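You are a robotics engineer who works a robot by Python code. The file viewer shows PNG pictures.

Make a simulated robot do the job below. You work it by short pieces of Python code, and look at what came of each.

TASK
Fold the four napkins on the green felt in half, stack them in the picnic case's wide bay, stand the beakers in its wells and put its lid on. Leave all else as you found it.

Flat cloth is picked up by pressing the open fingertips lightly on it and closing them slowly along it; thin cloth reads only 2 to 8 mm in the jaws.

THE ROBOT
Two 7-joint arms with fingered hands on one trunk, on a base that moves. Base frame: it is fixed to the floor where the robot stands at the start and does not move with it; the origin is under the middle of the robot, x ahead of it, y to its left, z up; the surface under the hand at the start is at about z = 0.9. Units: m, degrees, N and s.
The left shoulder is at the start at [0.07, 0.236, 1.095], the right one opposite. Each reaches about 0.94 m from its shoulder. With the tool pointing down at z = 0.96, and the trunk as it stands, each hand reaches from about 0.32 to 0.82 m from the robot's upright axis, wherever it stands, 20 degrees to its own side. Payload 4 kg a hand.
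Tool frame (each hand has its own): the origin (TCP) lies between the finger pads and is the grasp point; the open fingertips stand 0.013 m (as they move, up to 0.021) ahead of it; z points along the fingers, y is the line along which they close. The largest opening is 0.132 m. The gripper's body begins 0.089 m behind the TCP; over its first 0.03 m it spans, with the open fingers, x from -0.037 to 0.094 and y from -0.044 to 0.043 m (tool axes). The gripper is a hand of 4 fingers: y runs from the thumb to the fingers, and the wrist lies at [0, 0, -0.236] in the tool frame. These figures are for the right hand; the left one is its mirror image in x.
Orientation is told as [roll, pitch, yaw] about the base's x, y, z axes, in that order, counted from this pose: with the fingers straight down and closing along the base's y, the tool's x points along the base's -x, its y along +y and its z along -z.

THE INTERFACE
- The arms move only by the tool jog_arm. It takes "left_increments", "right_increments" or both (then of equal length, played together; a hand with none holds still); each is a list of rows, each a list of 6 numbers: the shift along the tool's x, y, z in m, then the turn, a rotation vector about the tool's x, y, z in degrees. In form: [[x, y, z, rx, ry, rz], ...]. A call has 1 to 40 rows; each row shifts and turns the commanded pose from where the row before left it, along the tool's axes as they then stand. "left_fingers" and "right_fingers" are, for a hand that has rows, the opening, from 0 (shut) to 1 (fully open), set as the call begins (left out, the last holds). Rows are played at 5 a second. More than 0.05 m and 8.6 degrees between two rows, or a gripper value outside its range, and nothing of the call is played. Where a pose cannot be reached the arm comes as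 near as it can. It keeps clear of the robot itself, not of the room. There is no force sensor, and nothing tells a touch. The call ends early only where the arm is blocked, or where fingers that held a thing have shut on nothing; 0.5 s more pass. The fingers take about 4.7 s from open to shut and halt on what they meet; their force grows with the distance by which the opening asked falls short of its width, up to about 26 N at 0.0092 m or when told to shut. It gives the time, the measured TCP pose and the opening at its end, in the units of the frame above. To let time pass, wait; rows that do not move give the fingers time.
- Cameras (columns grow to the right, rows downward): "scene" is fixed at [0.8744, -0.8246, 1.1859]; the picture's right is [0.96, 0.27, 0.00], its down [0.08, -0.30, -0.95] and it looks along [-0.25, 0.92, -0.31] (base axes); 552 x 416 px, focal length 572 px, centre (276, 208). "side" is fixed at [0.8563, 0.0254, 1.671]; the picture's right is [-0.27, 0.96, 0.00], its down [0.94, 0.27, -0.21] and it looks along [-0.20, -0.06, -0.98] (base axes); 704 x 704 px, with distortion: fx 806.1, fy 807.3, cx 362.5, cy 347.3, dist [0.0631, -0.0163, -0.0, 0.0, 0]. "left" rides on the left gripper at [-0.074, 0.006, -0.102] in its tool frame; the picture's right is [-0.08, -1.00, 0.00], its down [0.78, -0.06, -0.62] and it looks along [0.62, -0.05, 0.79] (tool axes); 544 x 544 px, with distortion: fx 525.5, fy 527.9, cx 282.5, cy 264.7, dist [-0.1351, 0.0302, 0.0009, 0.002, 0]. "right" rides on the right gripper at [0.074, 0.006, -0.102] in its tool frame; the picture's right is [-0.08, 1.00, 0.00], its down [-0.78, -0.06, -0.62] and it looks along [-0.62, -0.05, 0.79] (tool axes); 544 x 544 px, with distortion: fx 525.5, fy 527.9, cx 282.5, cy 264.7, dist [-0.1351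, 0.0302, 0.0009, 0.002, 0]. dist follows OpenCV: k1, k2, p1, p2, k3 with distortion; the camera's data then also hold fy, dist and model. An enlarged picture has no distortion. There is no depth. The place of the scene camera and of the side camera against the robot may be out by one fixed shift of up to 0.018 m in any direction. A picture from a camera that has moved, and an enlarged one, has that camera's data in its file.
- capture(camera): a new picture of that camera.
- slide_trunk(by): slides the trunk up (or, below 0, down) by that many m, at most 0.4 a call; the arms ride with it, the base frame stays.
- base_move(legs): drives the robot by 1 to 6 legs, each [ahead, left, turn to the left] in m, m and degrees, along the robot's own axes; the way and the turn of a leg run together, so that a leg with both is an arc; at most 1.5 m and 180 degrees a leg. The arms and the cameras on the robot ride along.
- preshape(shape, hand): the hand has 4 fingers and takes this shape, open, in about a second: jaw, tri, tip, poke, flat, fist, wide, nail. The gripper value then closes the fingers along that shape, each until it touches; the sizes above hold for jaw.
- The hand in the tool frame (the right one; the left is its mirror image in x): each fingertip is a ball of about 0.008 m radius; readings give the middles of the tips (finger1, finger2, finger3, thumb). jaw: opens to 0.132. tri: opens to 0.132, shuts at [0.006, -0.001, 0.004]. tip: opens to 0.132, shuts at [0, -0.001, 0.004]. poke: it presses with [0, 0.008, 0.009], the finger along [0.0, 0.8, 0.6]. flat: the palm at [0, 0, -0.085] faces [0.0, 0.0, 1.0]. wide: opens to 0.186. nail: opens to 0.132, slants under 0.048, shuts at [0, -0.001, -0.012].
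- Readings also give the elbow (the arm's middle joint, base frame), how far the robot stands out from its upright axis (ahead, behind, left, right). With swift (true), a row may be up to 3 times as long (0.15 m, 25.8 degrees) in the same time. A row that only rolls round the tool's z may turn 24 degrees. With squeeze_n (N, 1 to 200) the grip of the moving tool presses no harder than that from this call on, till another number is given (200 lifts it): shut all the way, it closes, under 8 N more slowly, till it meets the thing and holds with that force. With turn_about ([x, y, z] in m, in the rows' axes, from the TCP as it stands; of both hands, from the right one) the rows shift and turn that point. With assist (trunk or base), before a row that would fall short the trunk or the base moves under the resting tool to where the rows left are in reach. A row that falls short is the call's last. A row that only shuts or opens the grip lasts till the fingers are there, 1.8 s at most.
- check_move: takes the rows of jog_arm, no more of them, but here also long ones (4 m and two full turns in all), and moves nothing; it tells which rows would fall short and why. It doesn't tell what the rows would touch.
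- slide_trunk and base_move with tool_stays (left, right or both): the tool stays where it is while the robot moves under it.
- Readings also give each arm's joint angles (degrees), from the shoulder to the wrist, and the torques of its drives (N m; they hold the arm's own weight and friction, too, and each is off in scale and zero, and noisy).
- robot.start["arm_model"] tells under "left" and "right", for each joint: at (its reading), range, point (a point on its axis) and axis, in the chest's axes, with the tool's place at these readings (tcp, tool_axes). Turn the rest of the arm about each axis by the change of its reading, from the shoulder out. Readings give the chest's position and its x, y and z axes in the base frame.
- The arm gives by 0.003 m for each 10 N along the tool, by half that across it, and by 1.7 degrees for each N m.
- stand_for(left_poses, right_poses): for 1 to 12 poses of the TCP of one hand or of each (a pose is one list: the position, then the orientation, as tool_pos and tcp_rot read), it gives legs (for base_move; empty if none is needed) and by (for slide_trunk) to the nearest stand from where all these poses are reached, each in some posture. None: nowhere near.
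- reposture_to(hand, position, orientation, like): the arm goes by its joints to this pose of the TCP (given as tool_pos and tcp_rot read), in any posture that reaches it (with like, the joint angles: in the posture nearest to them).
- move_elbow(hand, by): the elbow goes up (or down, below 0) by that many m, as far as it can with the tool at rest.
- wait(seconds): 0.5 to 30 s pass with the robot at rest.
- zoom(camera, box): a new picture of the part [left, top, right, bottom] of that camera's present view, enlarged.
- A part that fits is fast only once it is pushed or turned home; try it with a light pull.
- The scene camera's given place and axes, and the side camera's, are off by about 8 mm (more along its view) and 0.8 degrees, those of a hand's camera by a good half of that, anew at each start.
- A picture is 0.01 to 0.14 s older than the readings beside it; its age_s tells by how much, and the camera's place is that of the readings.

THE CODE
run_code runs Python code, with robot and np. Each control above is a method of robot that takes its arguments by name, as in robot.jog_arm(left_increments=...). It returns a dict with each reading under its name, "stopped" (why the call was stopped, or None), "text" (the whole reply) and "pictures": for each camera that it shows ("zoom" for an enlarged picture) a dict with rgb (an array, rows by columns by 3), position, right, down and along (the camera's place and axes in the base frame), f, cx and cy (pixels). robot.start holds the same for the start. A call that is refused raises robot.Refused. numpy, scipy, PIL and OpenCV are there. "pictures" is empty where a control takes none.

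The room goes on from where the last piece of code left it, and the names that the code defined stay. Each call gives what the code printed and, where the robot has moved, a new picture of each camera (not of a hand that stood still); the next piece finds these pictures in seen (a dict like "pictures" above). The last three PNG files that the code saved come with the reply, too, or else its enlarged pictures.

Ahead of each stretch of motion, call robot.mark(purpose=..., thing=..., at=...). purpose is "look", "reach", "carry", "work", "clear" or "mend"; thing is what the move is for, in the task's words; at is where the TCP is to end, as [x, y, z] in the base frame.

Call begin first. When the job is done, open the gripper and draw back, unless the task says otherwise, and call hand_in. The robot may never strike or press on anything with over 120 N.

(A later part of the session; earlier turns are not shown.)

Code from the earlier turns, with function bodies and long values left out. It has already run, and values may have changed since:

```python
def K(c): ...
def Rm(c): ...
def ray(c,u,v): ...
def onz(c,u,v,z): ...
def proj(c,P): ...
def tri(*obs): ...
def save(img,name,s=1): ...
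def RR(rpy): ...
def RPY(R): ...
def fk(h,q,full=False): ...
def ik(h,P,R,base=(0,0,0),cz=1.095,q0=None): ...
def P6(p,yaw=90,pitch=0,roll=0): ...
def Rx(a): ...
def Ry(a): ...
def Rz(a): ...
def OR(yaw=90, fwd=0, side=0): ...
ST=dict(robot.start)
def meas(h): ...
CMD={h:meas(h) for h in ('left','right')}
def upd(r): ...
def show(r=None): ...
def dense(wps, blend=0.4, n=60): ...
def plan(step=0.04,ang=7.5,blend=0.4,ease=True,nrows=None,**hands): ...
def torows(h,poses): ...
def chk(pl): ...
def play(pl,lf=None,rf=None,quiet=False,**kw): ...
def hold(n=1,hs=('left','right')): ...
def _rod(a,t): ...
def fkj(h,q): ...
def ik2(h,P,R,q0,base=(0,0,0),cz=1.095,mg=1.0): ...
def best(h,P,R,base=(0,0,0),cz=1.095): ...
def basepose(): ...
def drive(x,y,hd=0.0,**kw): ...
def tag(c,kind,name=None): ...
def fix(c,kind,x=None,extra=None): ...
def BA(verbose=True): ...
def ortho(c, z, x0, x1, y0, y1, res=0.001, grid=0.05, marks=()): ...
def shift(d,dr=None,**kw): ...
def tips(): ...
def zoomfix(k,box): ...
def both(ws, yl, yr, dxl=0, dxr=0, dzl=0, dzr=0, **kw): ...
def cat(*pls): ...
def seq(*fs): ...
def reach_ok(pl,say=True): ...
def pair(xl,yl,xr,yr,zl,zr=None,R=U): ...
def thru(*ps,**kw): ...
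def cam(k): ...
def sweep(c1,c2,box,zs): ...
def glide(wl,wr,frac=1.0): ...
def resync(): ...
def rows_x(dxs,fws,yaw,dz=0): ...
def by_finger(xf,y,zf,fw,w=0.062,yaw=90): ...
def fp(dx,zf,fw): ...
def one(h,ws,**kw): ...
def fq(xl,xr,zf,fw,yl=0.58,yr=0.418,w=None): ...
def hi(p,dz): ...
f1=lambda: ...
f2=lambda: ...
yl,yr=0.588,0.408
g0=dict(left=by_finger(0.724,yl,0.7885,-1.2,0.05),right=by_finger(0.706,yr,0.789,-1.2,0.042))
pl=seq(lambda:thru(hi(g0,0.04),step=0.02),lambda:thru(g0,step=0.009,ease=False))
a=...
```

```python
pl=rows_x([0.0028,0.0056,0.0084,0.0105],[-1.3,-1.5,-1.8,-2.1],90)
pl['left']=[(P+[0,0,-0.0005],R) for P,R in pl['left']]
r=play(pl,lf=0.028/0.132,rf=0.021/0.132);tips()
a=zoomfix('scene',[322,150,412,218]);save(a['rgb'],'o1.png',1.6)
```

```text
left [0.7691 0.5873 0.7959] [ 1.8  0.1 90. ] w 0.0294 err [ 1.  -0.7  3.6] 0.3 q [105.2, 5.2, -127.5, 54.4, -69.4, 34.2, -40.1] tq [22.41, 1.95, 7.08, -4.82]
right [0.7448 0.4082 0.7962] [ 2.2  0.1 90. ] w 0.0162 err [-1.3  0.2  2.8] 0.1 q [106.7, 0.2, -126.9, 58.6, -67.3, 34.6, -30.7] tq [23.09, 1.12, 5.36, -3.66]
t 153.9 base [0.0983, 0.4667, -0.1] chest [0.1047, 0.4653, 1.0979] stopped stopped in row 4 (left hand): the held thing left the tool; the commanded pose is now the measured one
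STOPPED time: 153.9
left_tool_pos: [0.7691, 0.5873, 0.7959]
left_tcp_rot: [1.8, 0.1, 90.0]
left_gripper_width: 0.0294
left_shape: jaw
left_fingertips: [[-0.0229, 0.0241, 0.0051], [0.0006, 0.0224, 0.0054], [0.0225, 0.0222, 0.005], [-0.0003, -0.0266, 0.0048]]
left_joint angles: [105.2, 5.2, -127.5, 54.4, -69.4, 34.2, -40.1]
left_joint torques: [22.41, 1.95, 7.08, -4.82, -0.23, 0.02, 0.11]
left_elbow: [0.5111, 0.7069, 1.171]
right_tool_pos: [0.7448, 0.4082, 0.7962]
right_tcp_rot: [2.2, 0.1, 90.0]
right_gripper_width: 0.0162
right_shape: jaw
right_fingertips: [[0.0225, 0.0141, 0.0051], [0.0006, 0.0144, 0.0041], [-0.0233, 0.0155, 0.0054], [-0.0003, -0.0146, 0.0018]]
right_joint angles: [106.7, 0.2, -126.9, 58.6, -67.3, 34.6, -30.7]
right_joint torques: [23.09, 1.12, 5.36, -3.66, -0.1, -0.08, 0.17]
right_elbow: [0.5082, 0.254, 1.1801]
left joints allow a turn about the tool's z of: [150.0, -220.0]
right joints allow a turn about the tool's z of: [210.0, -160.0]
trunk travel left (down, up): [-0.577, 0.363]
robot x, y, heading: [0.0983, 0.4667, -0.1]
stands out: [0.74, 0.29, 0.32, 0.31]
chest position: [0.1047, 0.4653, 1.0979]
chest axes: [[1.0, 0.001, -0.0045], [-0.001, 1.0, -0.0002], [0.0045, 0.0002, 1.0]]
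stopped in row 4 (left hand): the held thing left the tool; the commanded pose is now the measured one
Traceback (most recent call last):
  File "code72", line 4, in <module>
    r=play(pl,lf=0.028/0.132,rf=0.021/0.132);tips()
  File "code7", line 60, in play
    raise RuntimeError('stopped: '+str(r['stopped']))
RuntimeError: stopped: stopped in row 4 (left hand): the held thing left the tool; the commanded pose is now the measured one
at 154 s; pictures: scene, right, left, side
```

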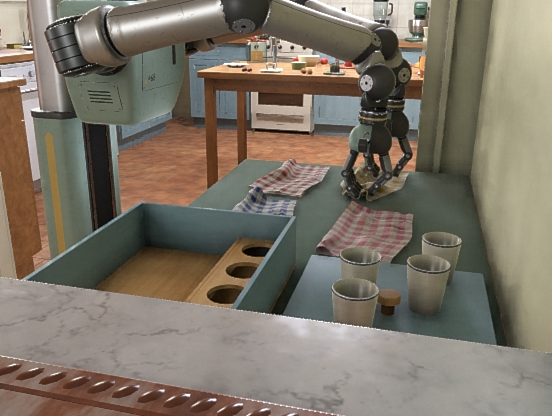

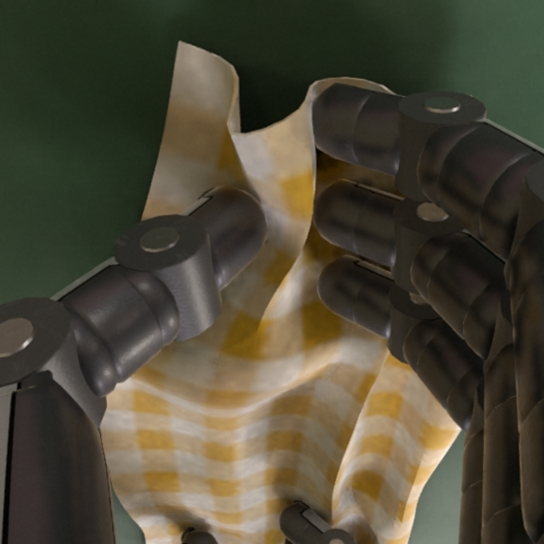

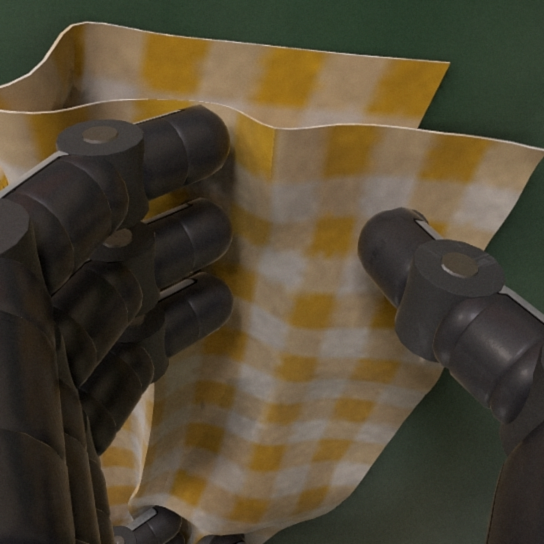

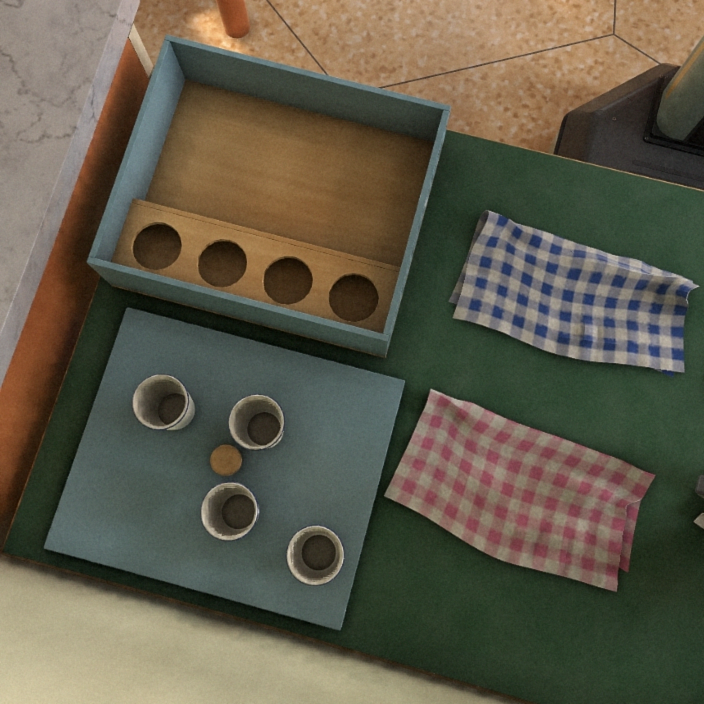

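```python
resync();Pl,Pr=CMD['left'][0].copy(),CMD['right'][0].copy();print(Pl,Pr)
L=[(Pl+[0.002,0,0.000],OR(90,3)),(Pl+[0.005,0,0.001],OR(90,5)),(Pl+[0.008,0,0.001],OR(90,5)),(Pl+[0.009,0,0.0005],OR(90,3)),(Pl+[0.009,0,-0.002],OR(90,-1)),(Pl+[0.009,0,-0.0035],OR(90,-3.2))]
Rr=[(Pr+[min(0.0025*(i+1),0.007),0,-0.002],OR(90,-2.2)) for i in range(6)]
try: r=play(dict(left=L,right=Rr),lf=0.047/0.132,rf=0,squeeze_n=8)
except RuntimeError as e_: print(e_)
tips();print(ST['left_joint torques'])
a=zoomfix('scene',[322,150,412,218]);save(a['rgb'],'o1.png',1.6)
```

```text
[0.7698 0.5877 0.7949] [0.745  0.4085 0.7956]
left [0.7794 0.5883 0.7949] [ 2.2  0.  90.3] w 0.0462 err [0.6 0.6 3.5] 1.0 q [103.7, 1.9, -130.1, 47.4, -70.1, 37.9, -43.2] tq [18.67, 1.4, 5.09, -4.27]
right [0.7509 0.4083 0.7957] [ 2.3  0.  90. ] w 0.0069 err [-1.1 -0.2  2.1] 0.1 q [106.0, -1.3, -128.4, 55.1, -67.3, 36.5, -32.2] tq [20.61, 0.02, 3.85, -3.95]
t 155.6 base [0.0983, 0.4667, -0.1] chest [0.1034, 0.4653, 1.0978] stopped None
left [[0.0347, 0.0047], [0.0321, 0.0049], [0.0331, 0.0043], [-0.0315, 0.0032]]
right [[0.0079, 0.0039], [0.0108, 0.0041], [0.0082, 0.004], [-0.0086, 0.0009]]
[18.67, 1.4, 5.09, -4.27, -0.65, 0.47, -0.06]
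at 156 s; pictures: scene, right, left, side, o1.png
```

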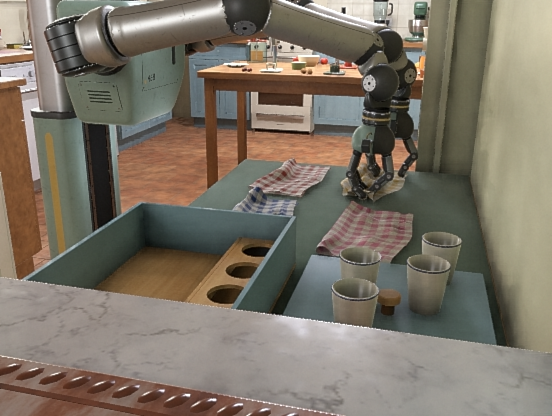

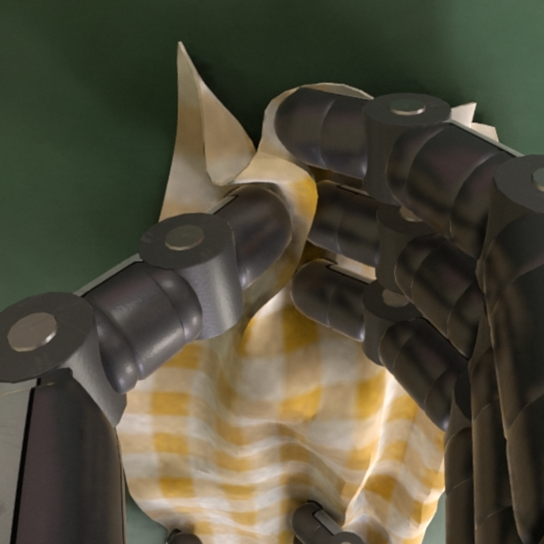

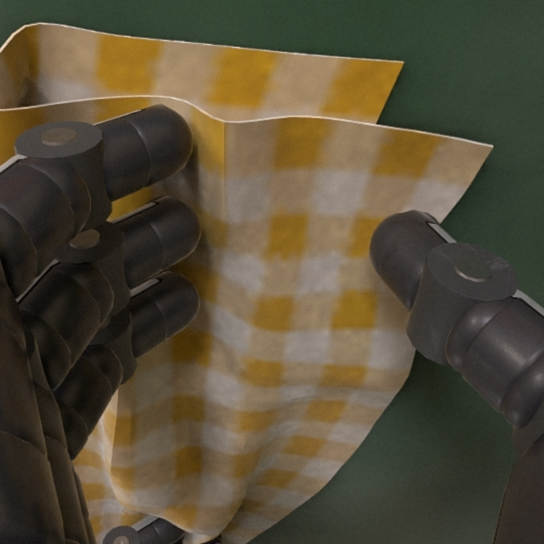

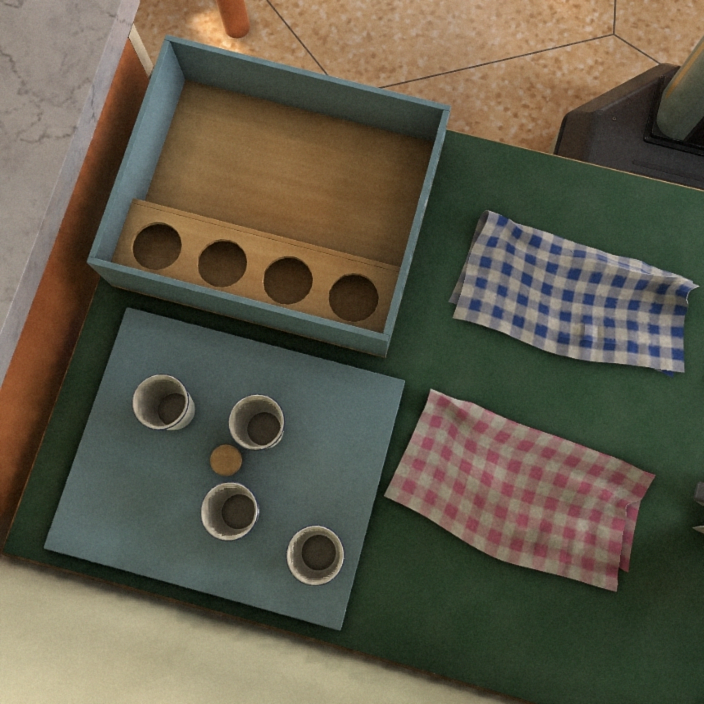

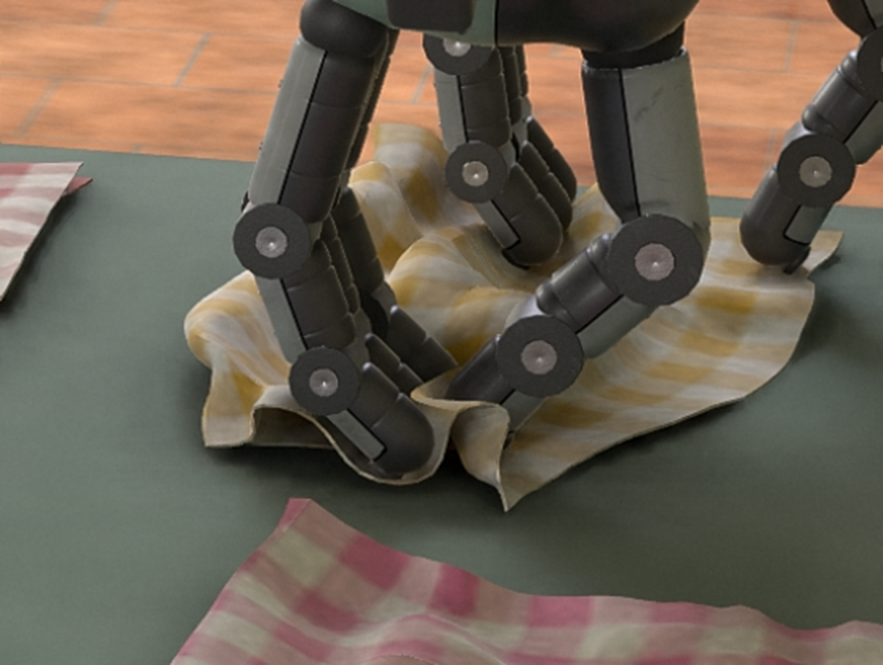

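```python
P=CMD['left'][0].copy()
L=[(P+[0,0,-0.0003],OR(90,-2.3-0.12*i)) for i in range(9)]
try: r=play(dict(left=L),lf=0,squeeze_n=8)
except RuntimeError as e_: print(e_)
tips()
a=zoomfix('scene',[322,150,412,218]);save(a['rgb'],'o1.png',1.6)
```

```text
left [0.7776 0.5877 0.793 ] [ 3.  -0.1 90.1] w 0.0191 err [-1.2  0.   1.9] 0.3 q [103.4, 1.1, -131.2, 46.1, -70.5, 39.4, -44.0] tq [21.47, 1.42, 4.91, -6.02]
right [0.7513 0.4082 0.7963] [ 2.2  0.  90. ] w 0.0017 err [-0.7 -0.3  2.7] 0.0 q [106.1, -1.3, -128.3, 55.1, -67.2, 36.5, -32.2] tq [20.01, 0.25, 3.66, -3.36]
t 158.3 base [0.0983, 0.4667, -0.1] chest [0.1035, 0.4652, 1.0978] stopped None
left [[0.0186, 0.0043], [0.016, 0.0038], [0.0167, 0.0042], [-0.0117, 0.001]]
right [[0.0052, 0.0039], [0.0102, 0.0052], [0.0054, 0.0041], [-0.0066, 0.0017]]
at 158 s; pictures: scene, right, left, side, o1.png
```

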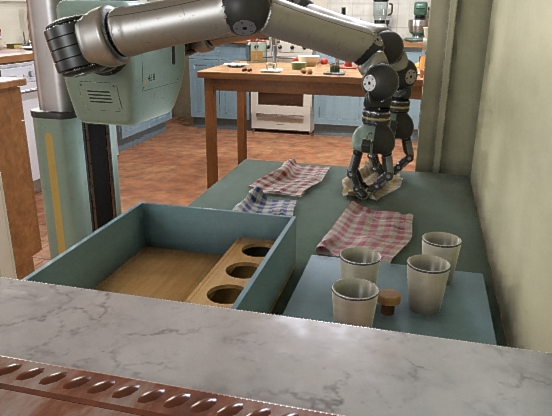

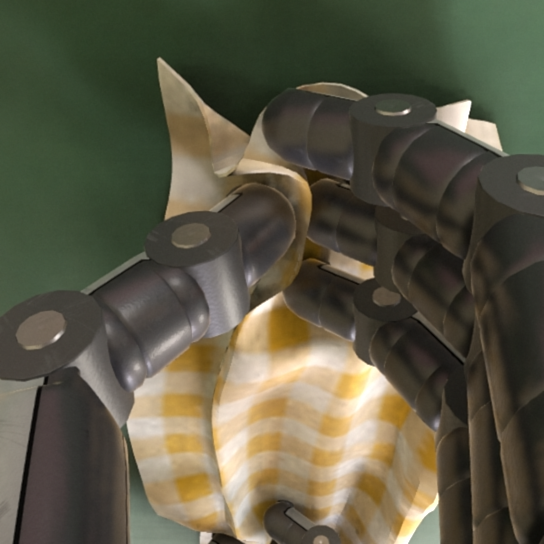

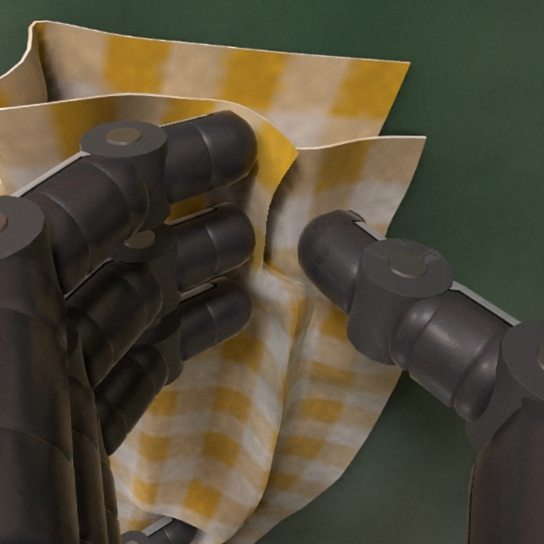

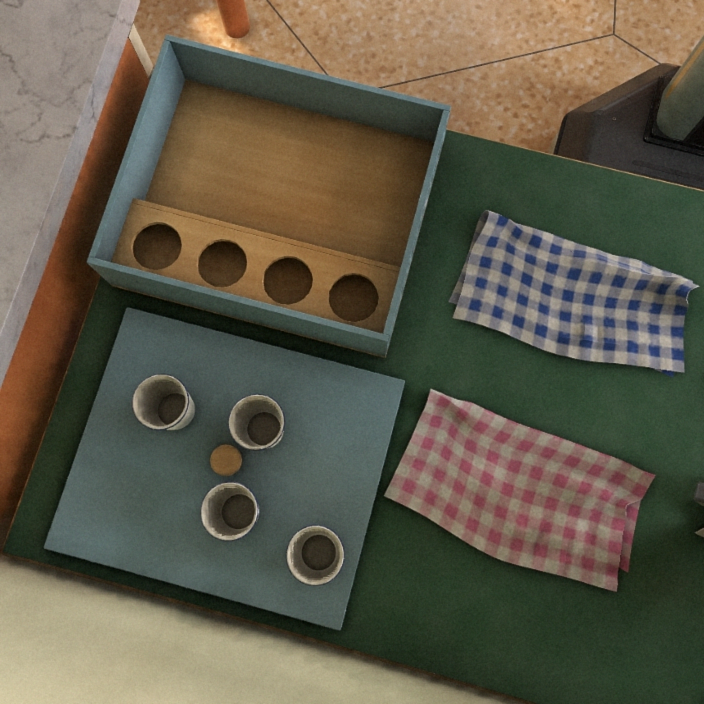

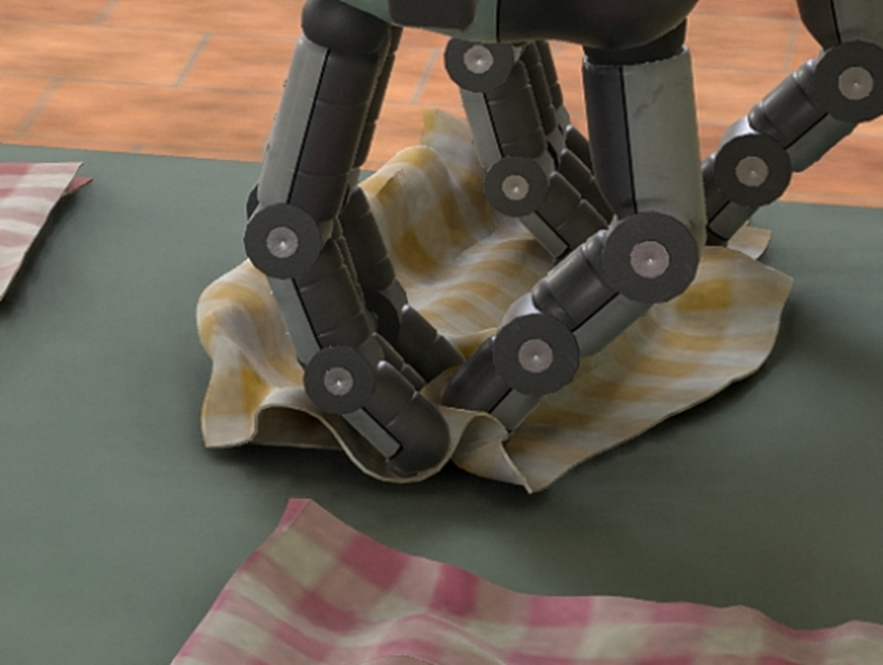

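```python
try: r=play(hold(2,('left',)),lf=0,squeeze_n=11)
except RuntimeError as e_: print(e_)
tips()
save(robot.zoom(camera='left',box=[170,70,410,400])['pictures']['zoom']['rgb'],'o3.png',1.2)
```

```text
left [0.7781 0.5877 0.7938] [ 2.9 -0.1 90.1] w 0.0102 err [-0.7  0.   2.7] 0.4 q [103.4, 1.0, -131.2, 46.0, -70.5, 39.4, -44.0] tq [20.19, 1.18, 4.55, -4.75]
right [0.751  0.4082 0.7966] [ 2.2  0.  90. ] w 0.001 err [-1.  -0.3  3. ] 0.0 q [106.1, -1.3, -128.4, 55.1, -67.3, 36.6, -32.3] tq [19.81, 0.22, 3.64, -3.62]
t 159.3 base [0.0983, 0.4667, -0.1] chest [0.1033, 0.4651, 1.0978] stopped None
left [[0.0133, 0.003], [0.0143, 0.005], [0.0115, 0.0042], [-0.0071, 0.0014]]
right [[0.0041, 0.0041], [0.0099, 0.0052], [0.0049, 0.0023], [-0.0066, 0.0017]]
at 160 s; pictures: scene, left, side, o3.png
```

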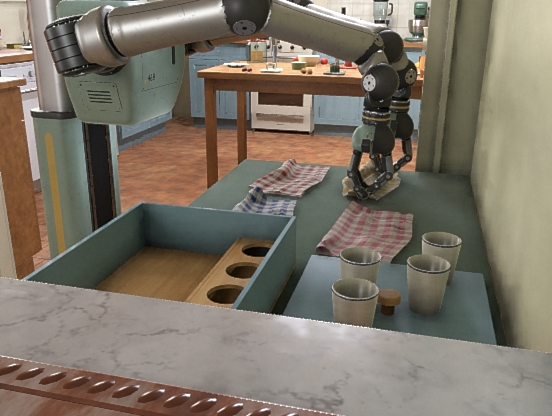

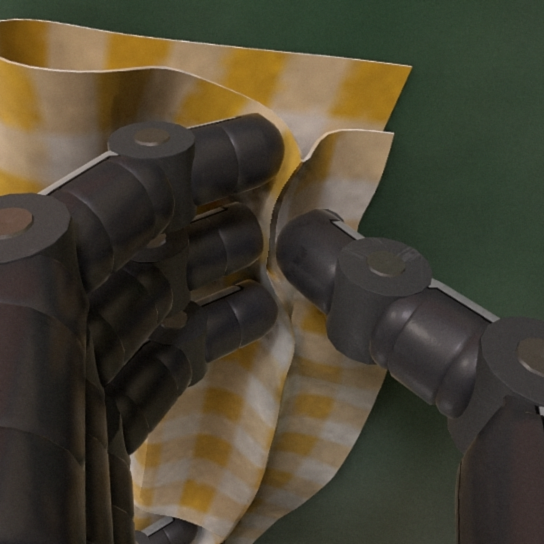

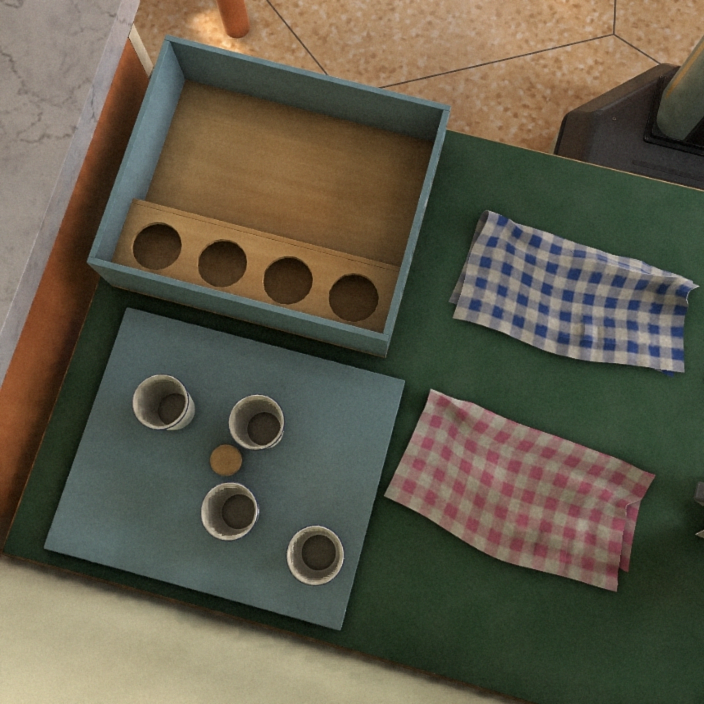

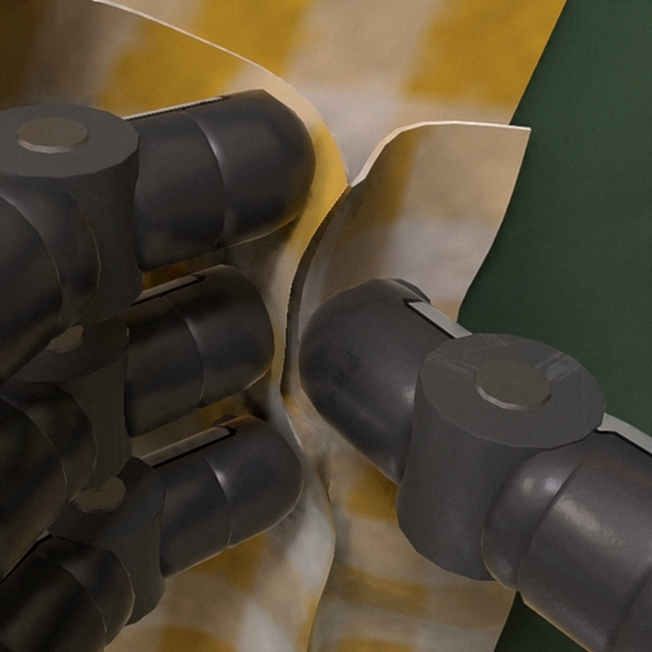

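```python
try: r=play(hold(7,('left',)))
except RuntimeError as e_: print(e_)
tips()
if ST['left_gripper_width']<0.004:
    robot.mark(purpose='mend',thing='yellow napkin',at=[0.76,0.408,1.04])
    r=play(thru(pair(0.77,0.589,0.755,0.406,0.85,R=OR(90,4)),step=0.014));tips()
a=zoomfix('scene',[310,120,430,218]);save(a['rgb'],'o1.png',1.6)
```

```text
left [0.7778 0.5876 0.794 ] [ 2.9 -0.1 90.1] w 0.0079 err [-1.  -0.1  2.9] 0.4 q [103.4, 1.0, -131.2, 46.0, -70.5, 39.5, -44.0] tq [20.52, 2.38, 5.0, -5.2]
right [0.751  0.4082 0.7966] [ 2.2  0.  90. ] w 0.001 err [-1.  -0.3  3. ] 0.0 q [106.0, -1.4, -128.4, 55.0, -67.3, 36.6, -32.3] tq [19.5, 0.49, 3.45, -3.36]
t 161.2 base [0.0983, 0.4667, -0.1] chest [0.1032, 0.4651, 1.0978] stopped None
left [[0.0095, 0.0024], [0.0143, 0.005], [0.0087, 0.0032], [-0.0055, 0.0003]]
right [[0.0041, 0.0041], [0.0099, 0.0052], [0.0052, 0.0034], [-0.0066, 0.0017]]
at 161 s; pictures: scene, side, o1.png
```

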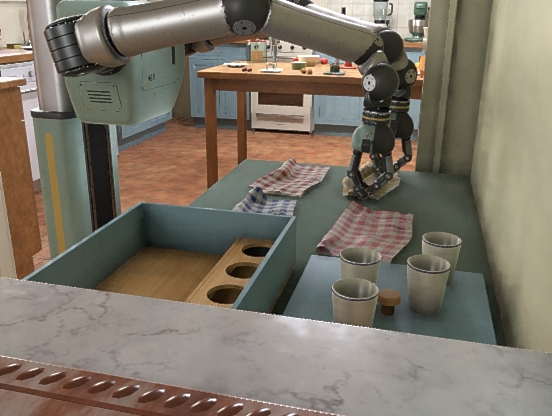

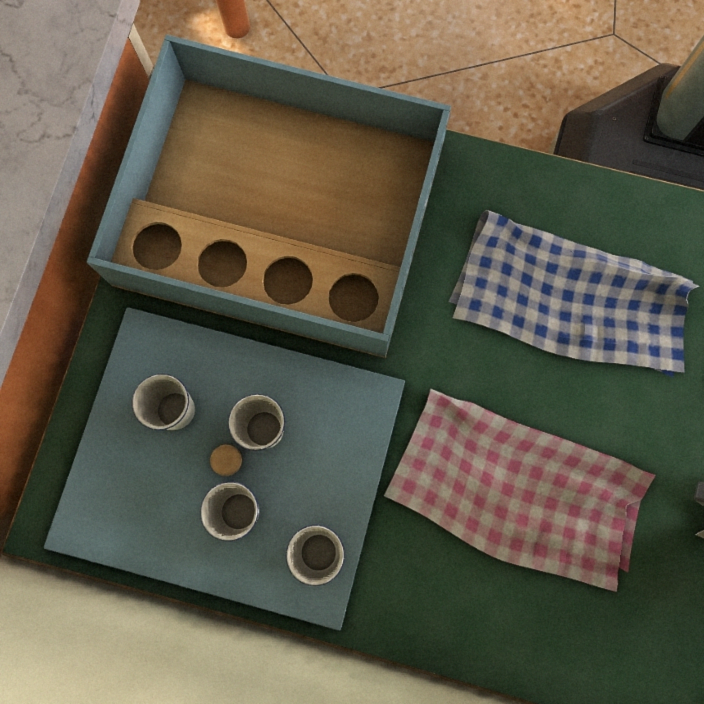

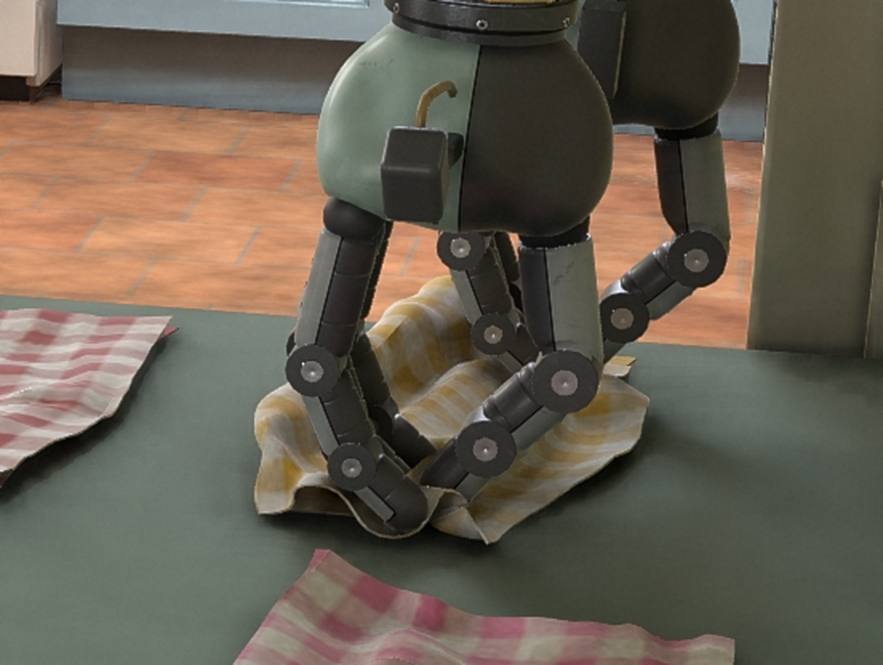

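```python
robot.mark(purpose='mend',thing='yellow napkin',at=[0.76,0.408,1.04])
try: r=play(thru(pair(0.77,0.589,0.755,0.406,0.85,R=OR(90,4)),step=0.012))
except RuntimeError as e_: print(e_)
tips()
a=zoomfix('scene',[310,120,430,218]);save(a['rgb'],'o1.png',1.6)
```

```text
left [0.7685 0.5887 0.8499] [-4.2 -0.1 90. ] w 0.005 err [-1.5 -0.3 -0.1] 0.2 q [111.4, 11.2, -121.6, 65.8, -70.8, 26.4, -35.7] tq [21.62, 1.2, 7.38, -5.09]
right [0.755  0.4056 0.8494] [-4.1 -0.2 90. ] w 0.0 err [ 0.  -0.4 -0.6] 0.2 q [112.6, 4.5, -122.9, 66.3, -67.8, 29.1, -27.7] tq [22.76, 0.36, 5.92, -4.39]
t 162.9 base [0.0983, 0.4667, -0.1] chest [0.1049, 0.4652, 1.0978] stopped None
left [[0.0085, 0.0026], [0.0131, 0.0057], [0.007, 0.0034], [-0.0042, 0.0011]]
right [[0.0023, 0.0037], [0.0096, 0.006], [0.004, 0.0032], [-0.0071, 0.0023]]
at 163 s; pictures: scene, right, left, side, o1.png
```

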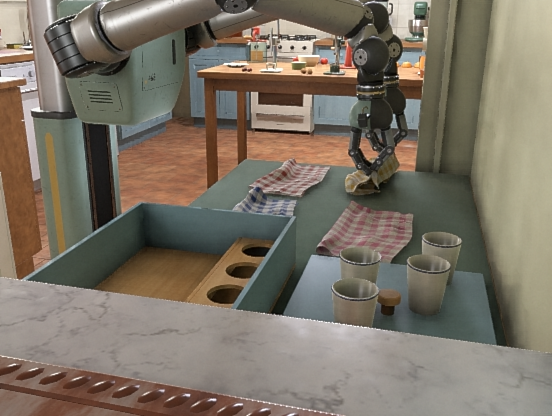

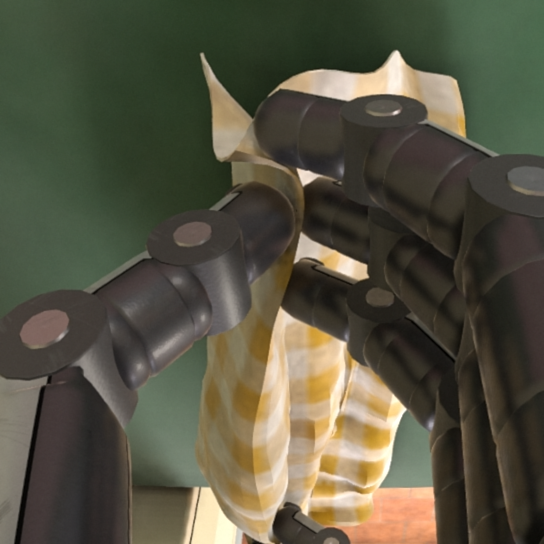

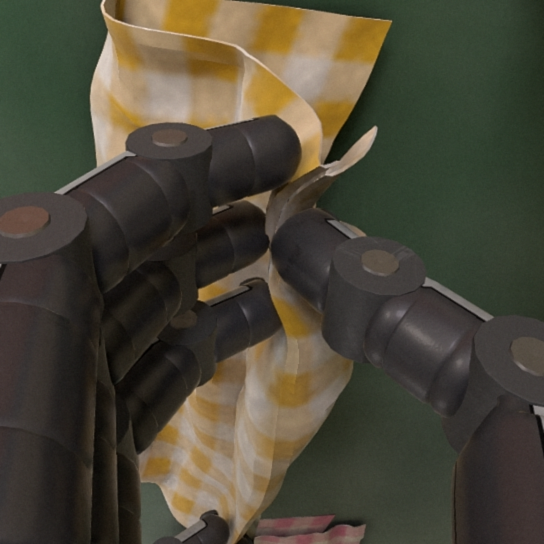

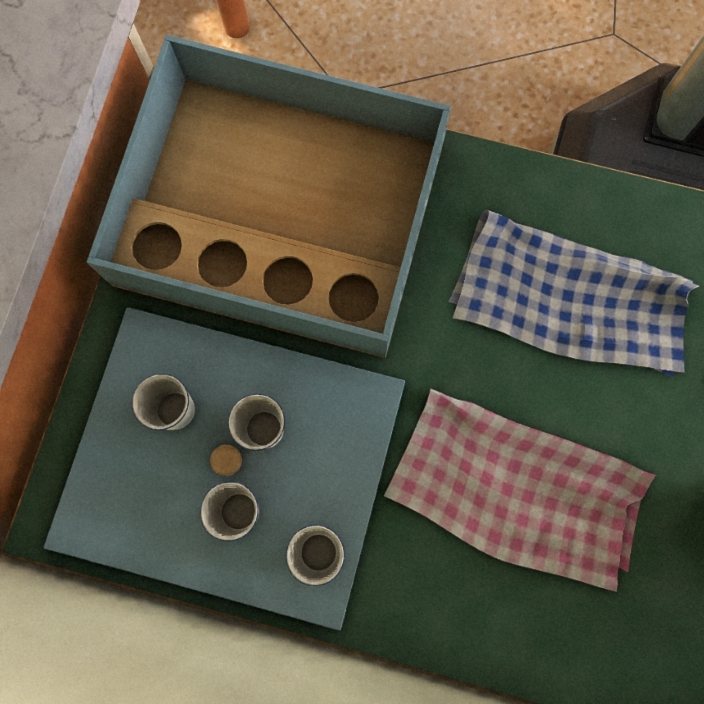

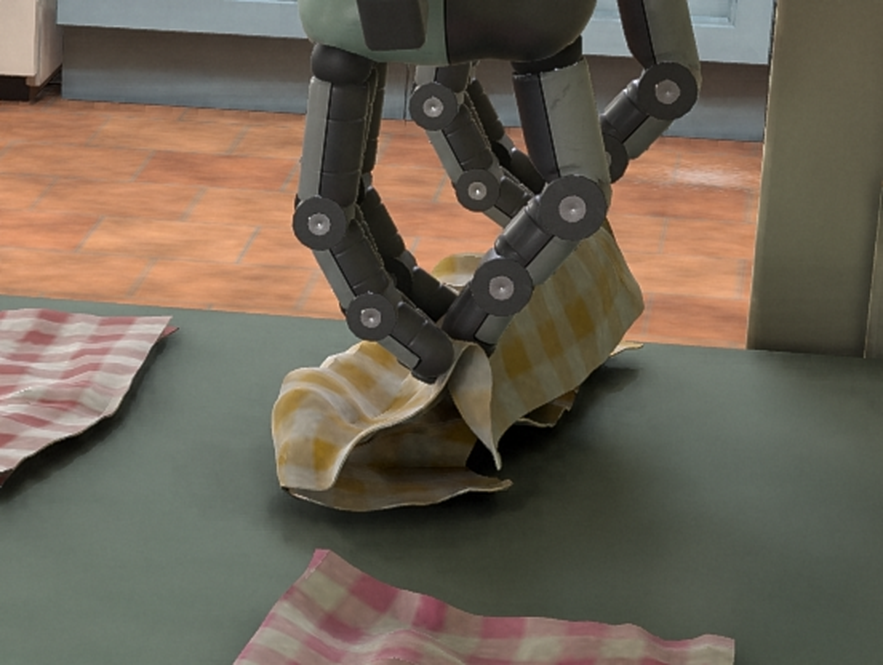

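```python
yl,yr=0.589,0.406
pl=thru(pair(0.755,yl,0.748,yr,0.95,R=OR(90,12)),pair(0.785,yl,0.785,yr,1.045,R=OR(90,24)),step=0.018)
if reach_ok(pl):
    try: r=play(pl)
    except RuntimeError as e_: print(e_)
    tips()
    a=zoomfix('scene',[290,30,490,218]);save(a['rgb'],'o1.png',1.6)
```

```text
left [0.7829 0.5891 1.0454] [-23.9   0.   89.9] w 0.0007 err [-2.1  0.1  0.4] 0.1 q [131.2, 17.4, -117.0, 78.8, -71.7, 20.1, -29.4] tq [18.78, 1.17, 8.01, -6.36]
right [0.7839 0.4054 1.0442] [-23.8   0.   90.1] w 0.0 err [-1.1 -0.6 -0.8] 0.2 q [130.7, 8.6, -117.3, 73.5, -70.7, 22.7, -25.2] tq [20.79, 1.47, 5.78, -5.37]
t 166.0 base [0.0983, 0.4667, -0.1] chest [0.1043, 0.4656, 1.0988] stopped None
left [[0.0046, 0.0033], [0.0131, 0.0057], [0.0057, 0.0031], [-0.0042, 0.0011]]
right [[0.0011, 0.0044], [0.0096, 0.006], [0.0034, 0.0035], [-0.0071, 0.0023]]
at 167 s; pictures: scene, right, left, side, o1.png
```

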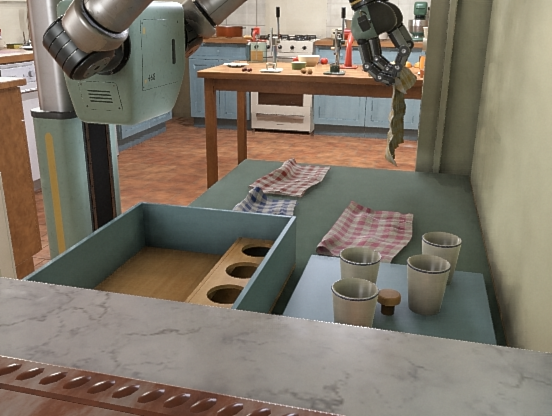

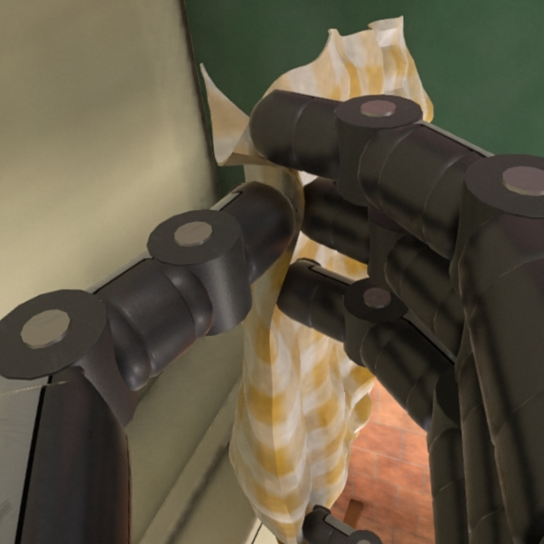

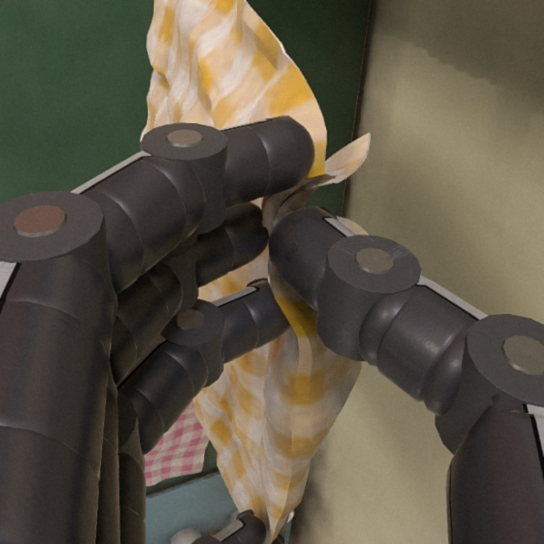

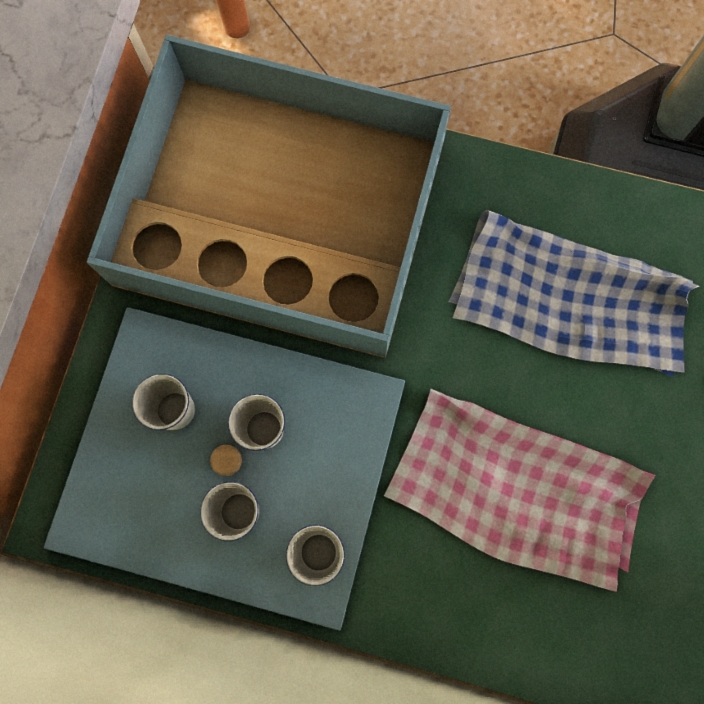

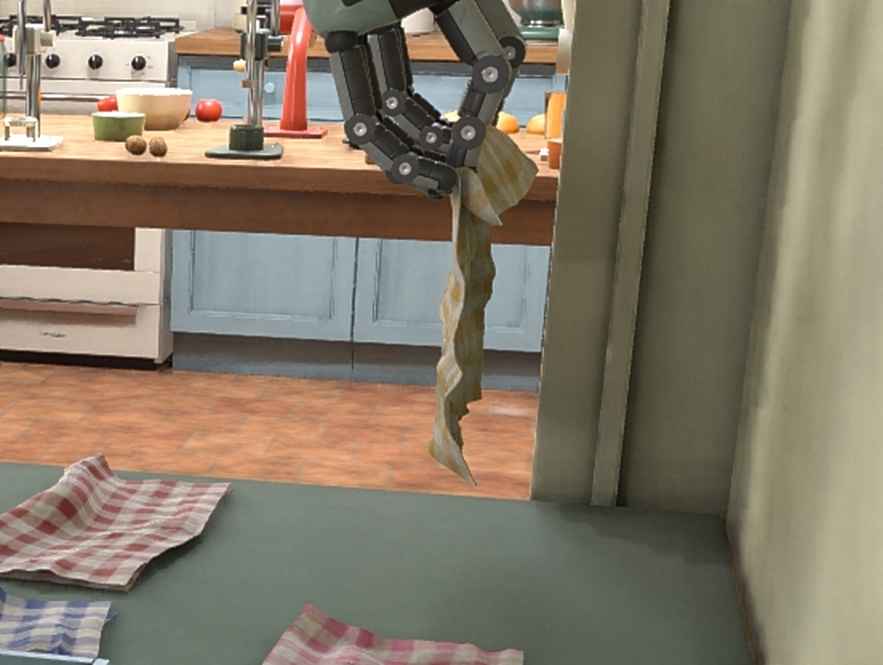

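```python
robot.mark(purpose='work',thing='yellow napkin',at=[0.675,yr,0.862])
pl=both([(0.825,0.985,OR(90,26)),(0.745,0.908,OR(90,17)),(0.675,0.865,OR(90,8))],yl,yr,step=0.016,blend=0.25)
if reach_ok(pl):
    try: r=play(pl)
    except RuntimeError as e_: print(e_)
    a=zoomfix('scene',[310,120,440,218]);save(a['rgb'],'o1.png',1.6)
    save(np.hstack([ortho(c,0.786,0.6,0.9,0.33,0.66) for c in (cam('left'),cam('right'),a)]),'o2.png',1.4)
```

```text
left [0.6733 0.5889 0.8642] [-8.1  0.  89.9] w 0.0007 err [-1.7 -0.1 -0.8] 0.1 q [119.0, 23.9, -117.8, 99.4, -68.1, 15.6, -16.4] tq [17.79, 0.43, 9.5, -4.79]
right [0.6747 0.4057 0.8643] [-8.  -0.3 90. ] w 0.0 err [-0.3 -0.3 -0.7] 0.3 q [117.5, 15.2, -115.6, 94.4, -68.1, 17.0, -11.6] tq [19.78, -0.1, 7.17, -3.46]
t 171.4 base [0.0983, 0.4667, -0.1] chest [0.1041, 0.4653, 1.0983] stopped None
at 171 s; pictures: scene, right, left, side, o1.png, o2.png
```

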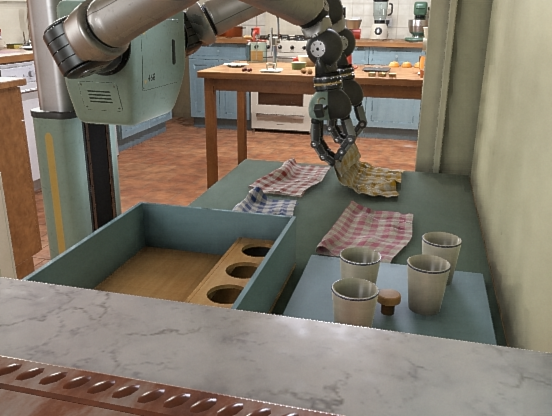

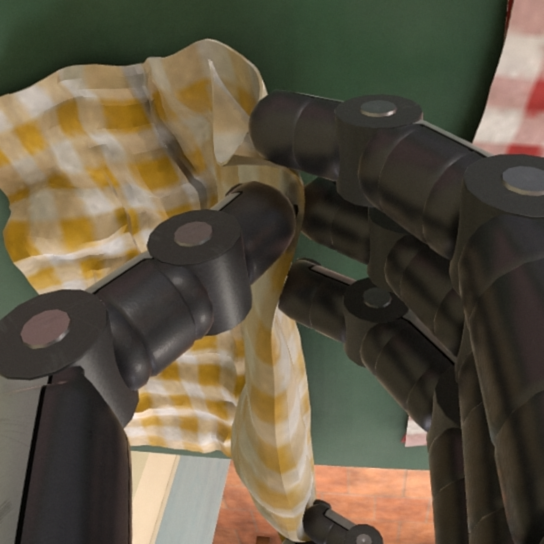

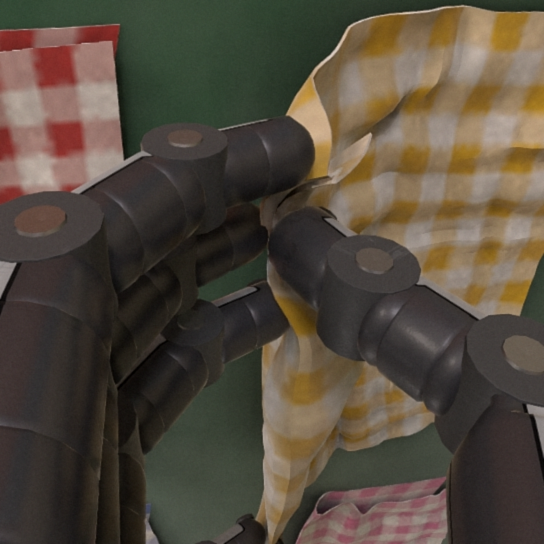

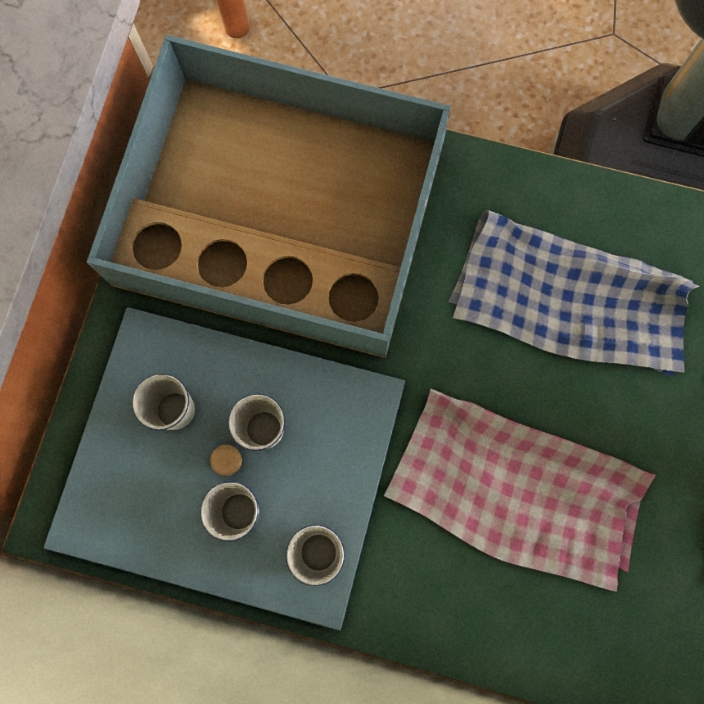

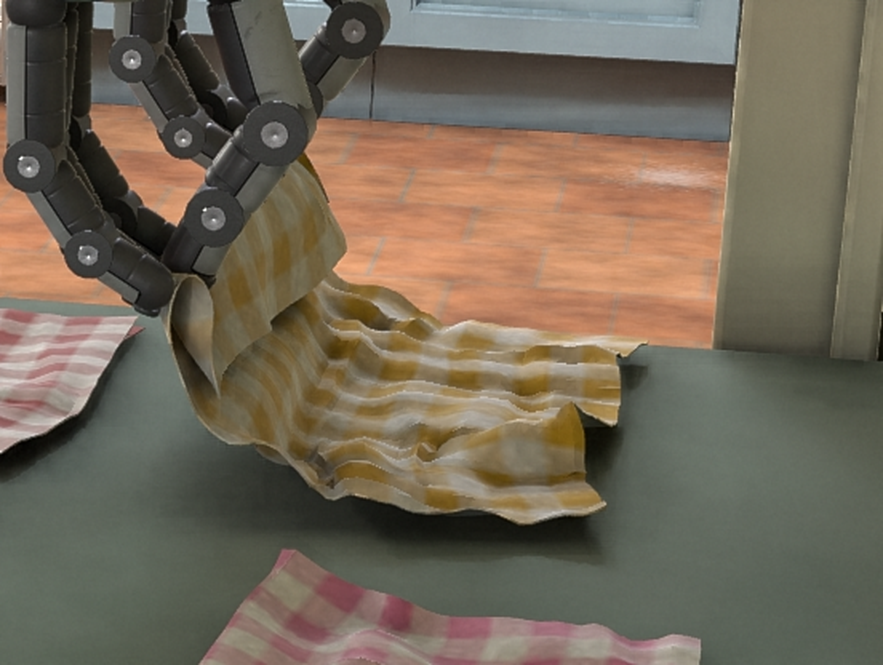

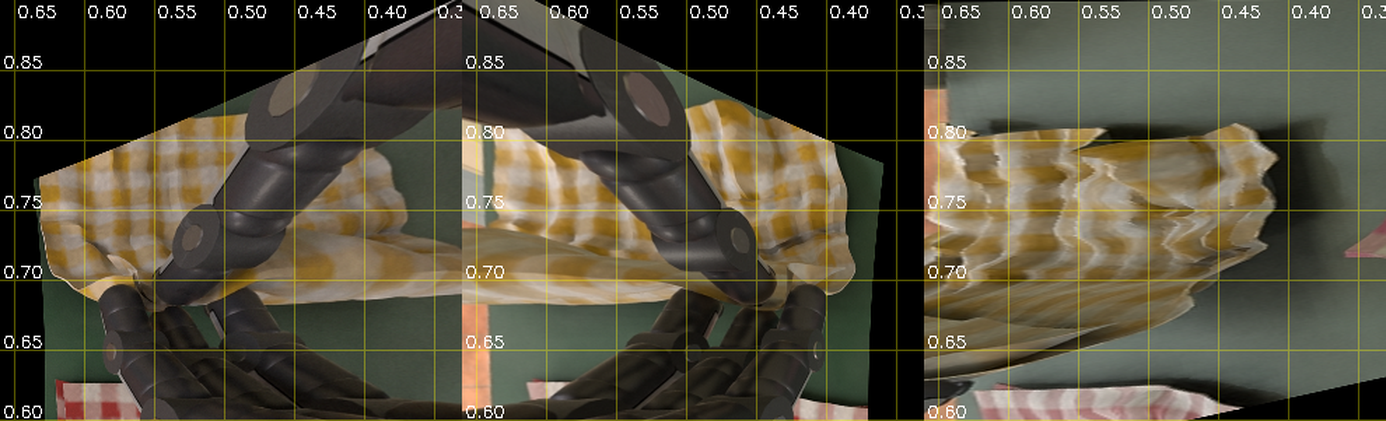

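```python
robot.mark(purpose='work',thing='yellow napkin',at=[0.75,yr,0.803])
pl=both([(0.664,0.842,OR(90,5)),(0.705,0.835,OR(90,1)),(0.75,0.804,OR(90,-1))],yl,yr,step=0.013)
if reach_ok(pl):
    try: r=play(pl)
    except RuntimeError as e_: print(e_)
    a=zoomfix('scene',[310,120,440,218]);save(a['rgb'],'o1.png',1.6)
    save(np.hstack([ortho(c,0.788,0.6,0.9,0.33,0.66) for c in (cam('left'),cam('right'),a)]),'o2.png',1.4)
```

```text
left [0.7489 0.5885 0.8049] [ 0.6 -0.1 90.1] w 0.0007 err [-1.1 -0.5  0.9] 0.4 q [108.5, 10.0, -125.5, 66.0, -67.7, 29.7, -34.0] tq [22.14, 2.2, 7.44, -4.84]
right [0.75   0.4055 0.8039] [ 0.7  0.1 90.2] w 0.0 err [ 0.  -0.5 -0.1] 0.4 q [107.2, 1.2, -125.7, 59.4, -67.7, 32.8, -31.0] tq [23.53, 0.91, 5.93, -3.75]
t 173.8 base [0.0983, 0.4667, -0.1] chest [0.1048, 0.4654, 1.0982] stopped None
at 174 s; pictures: scene, right, left, side, o1.png, o2.png
```

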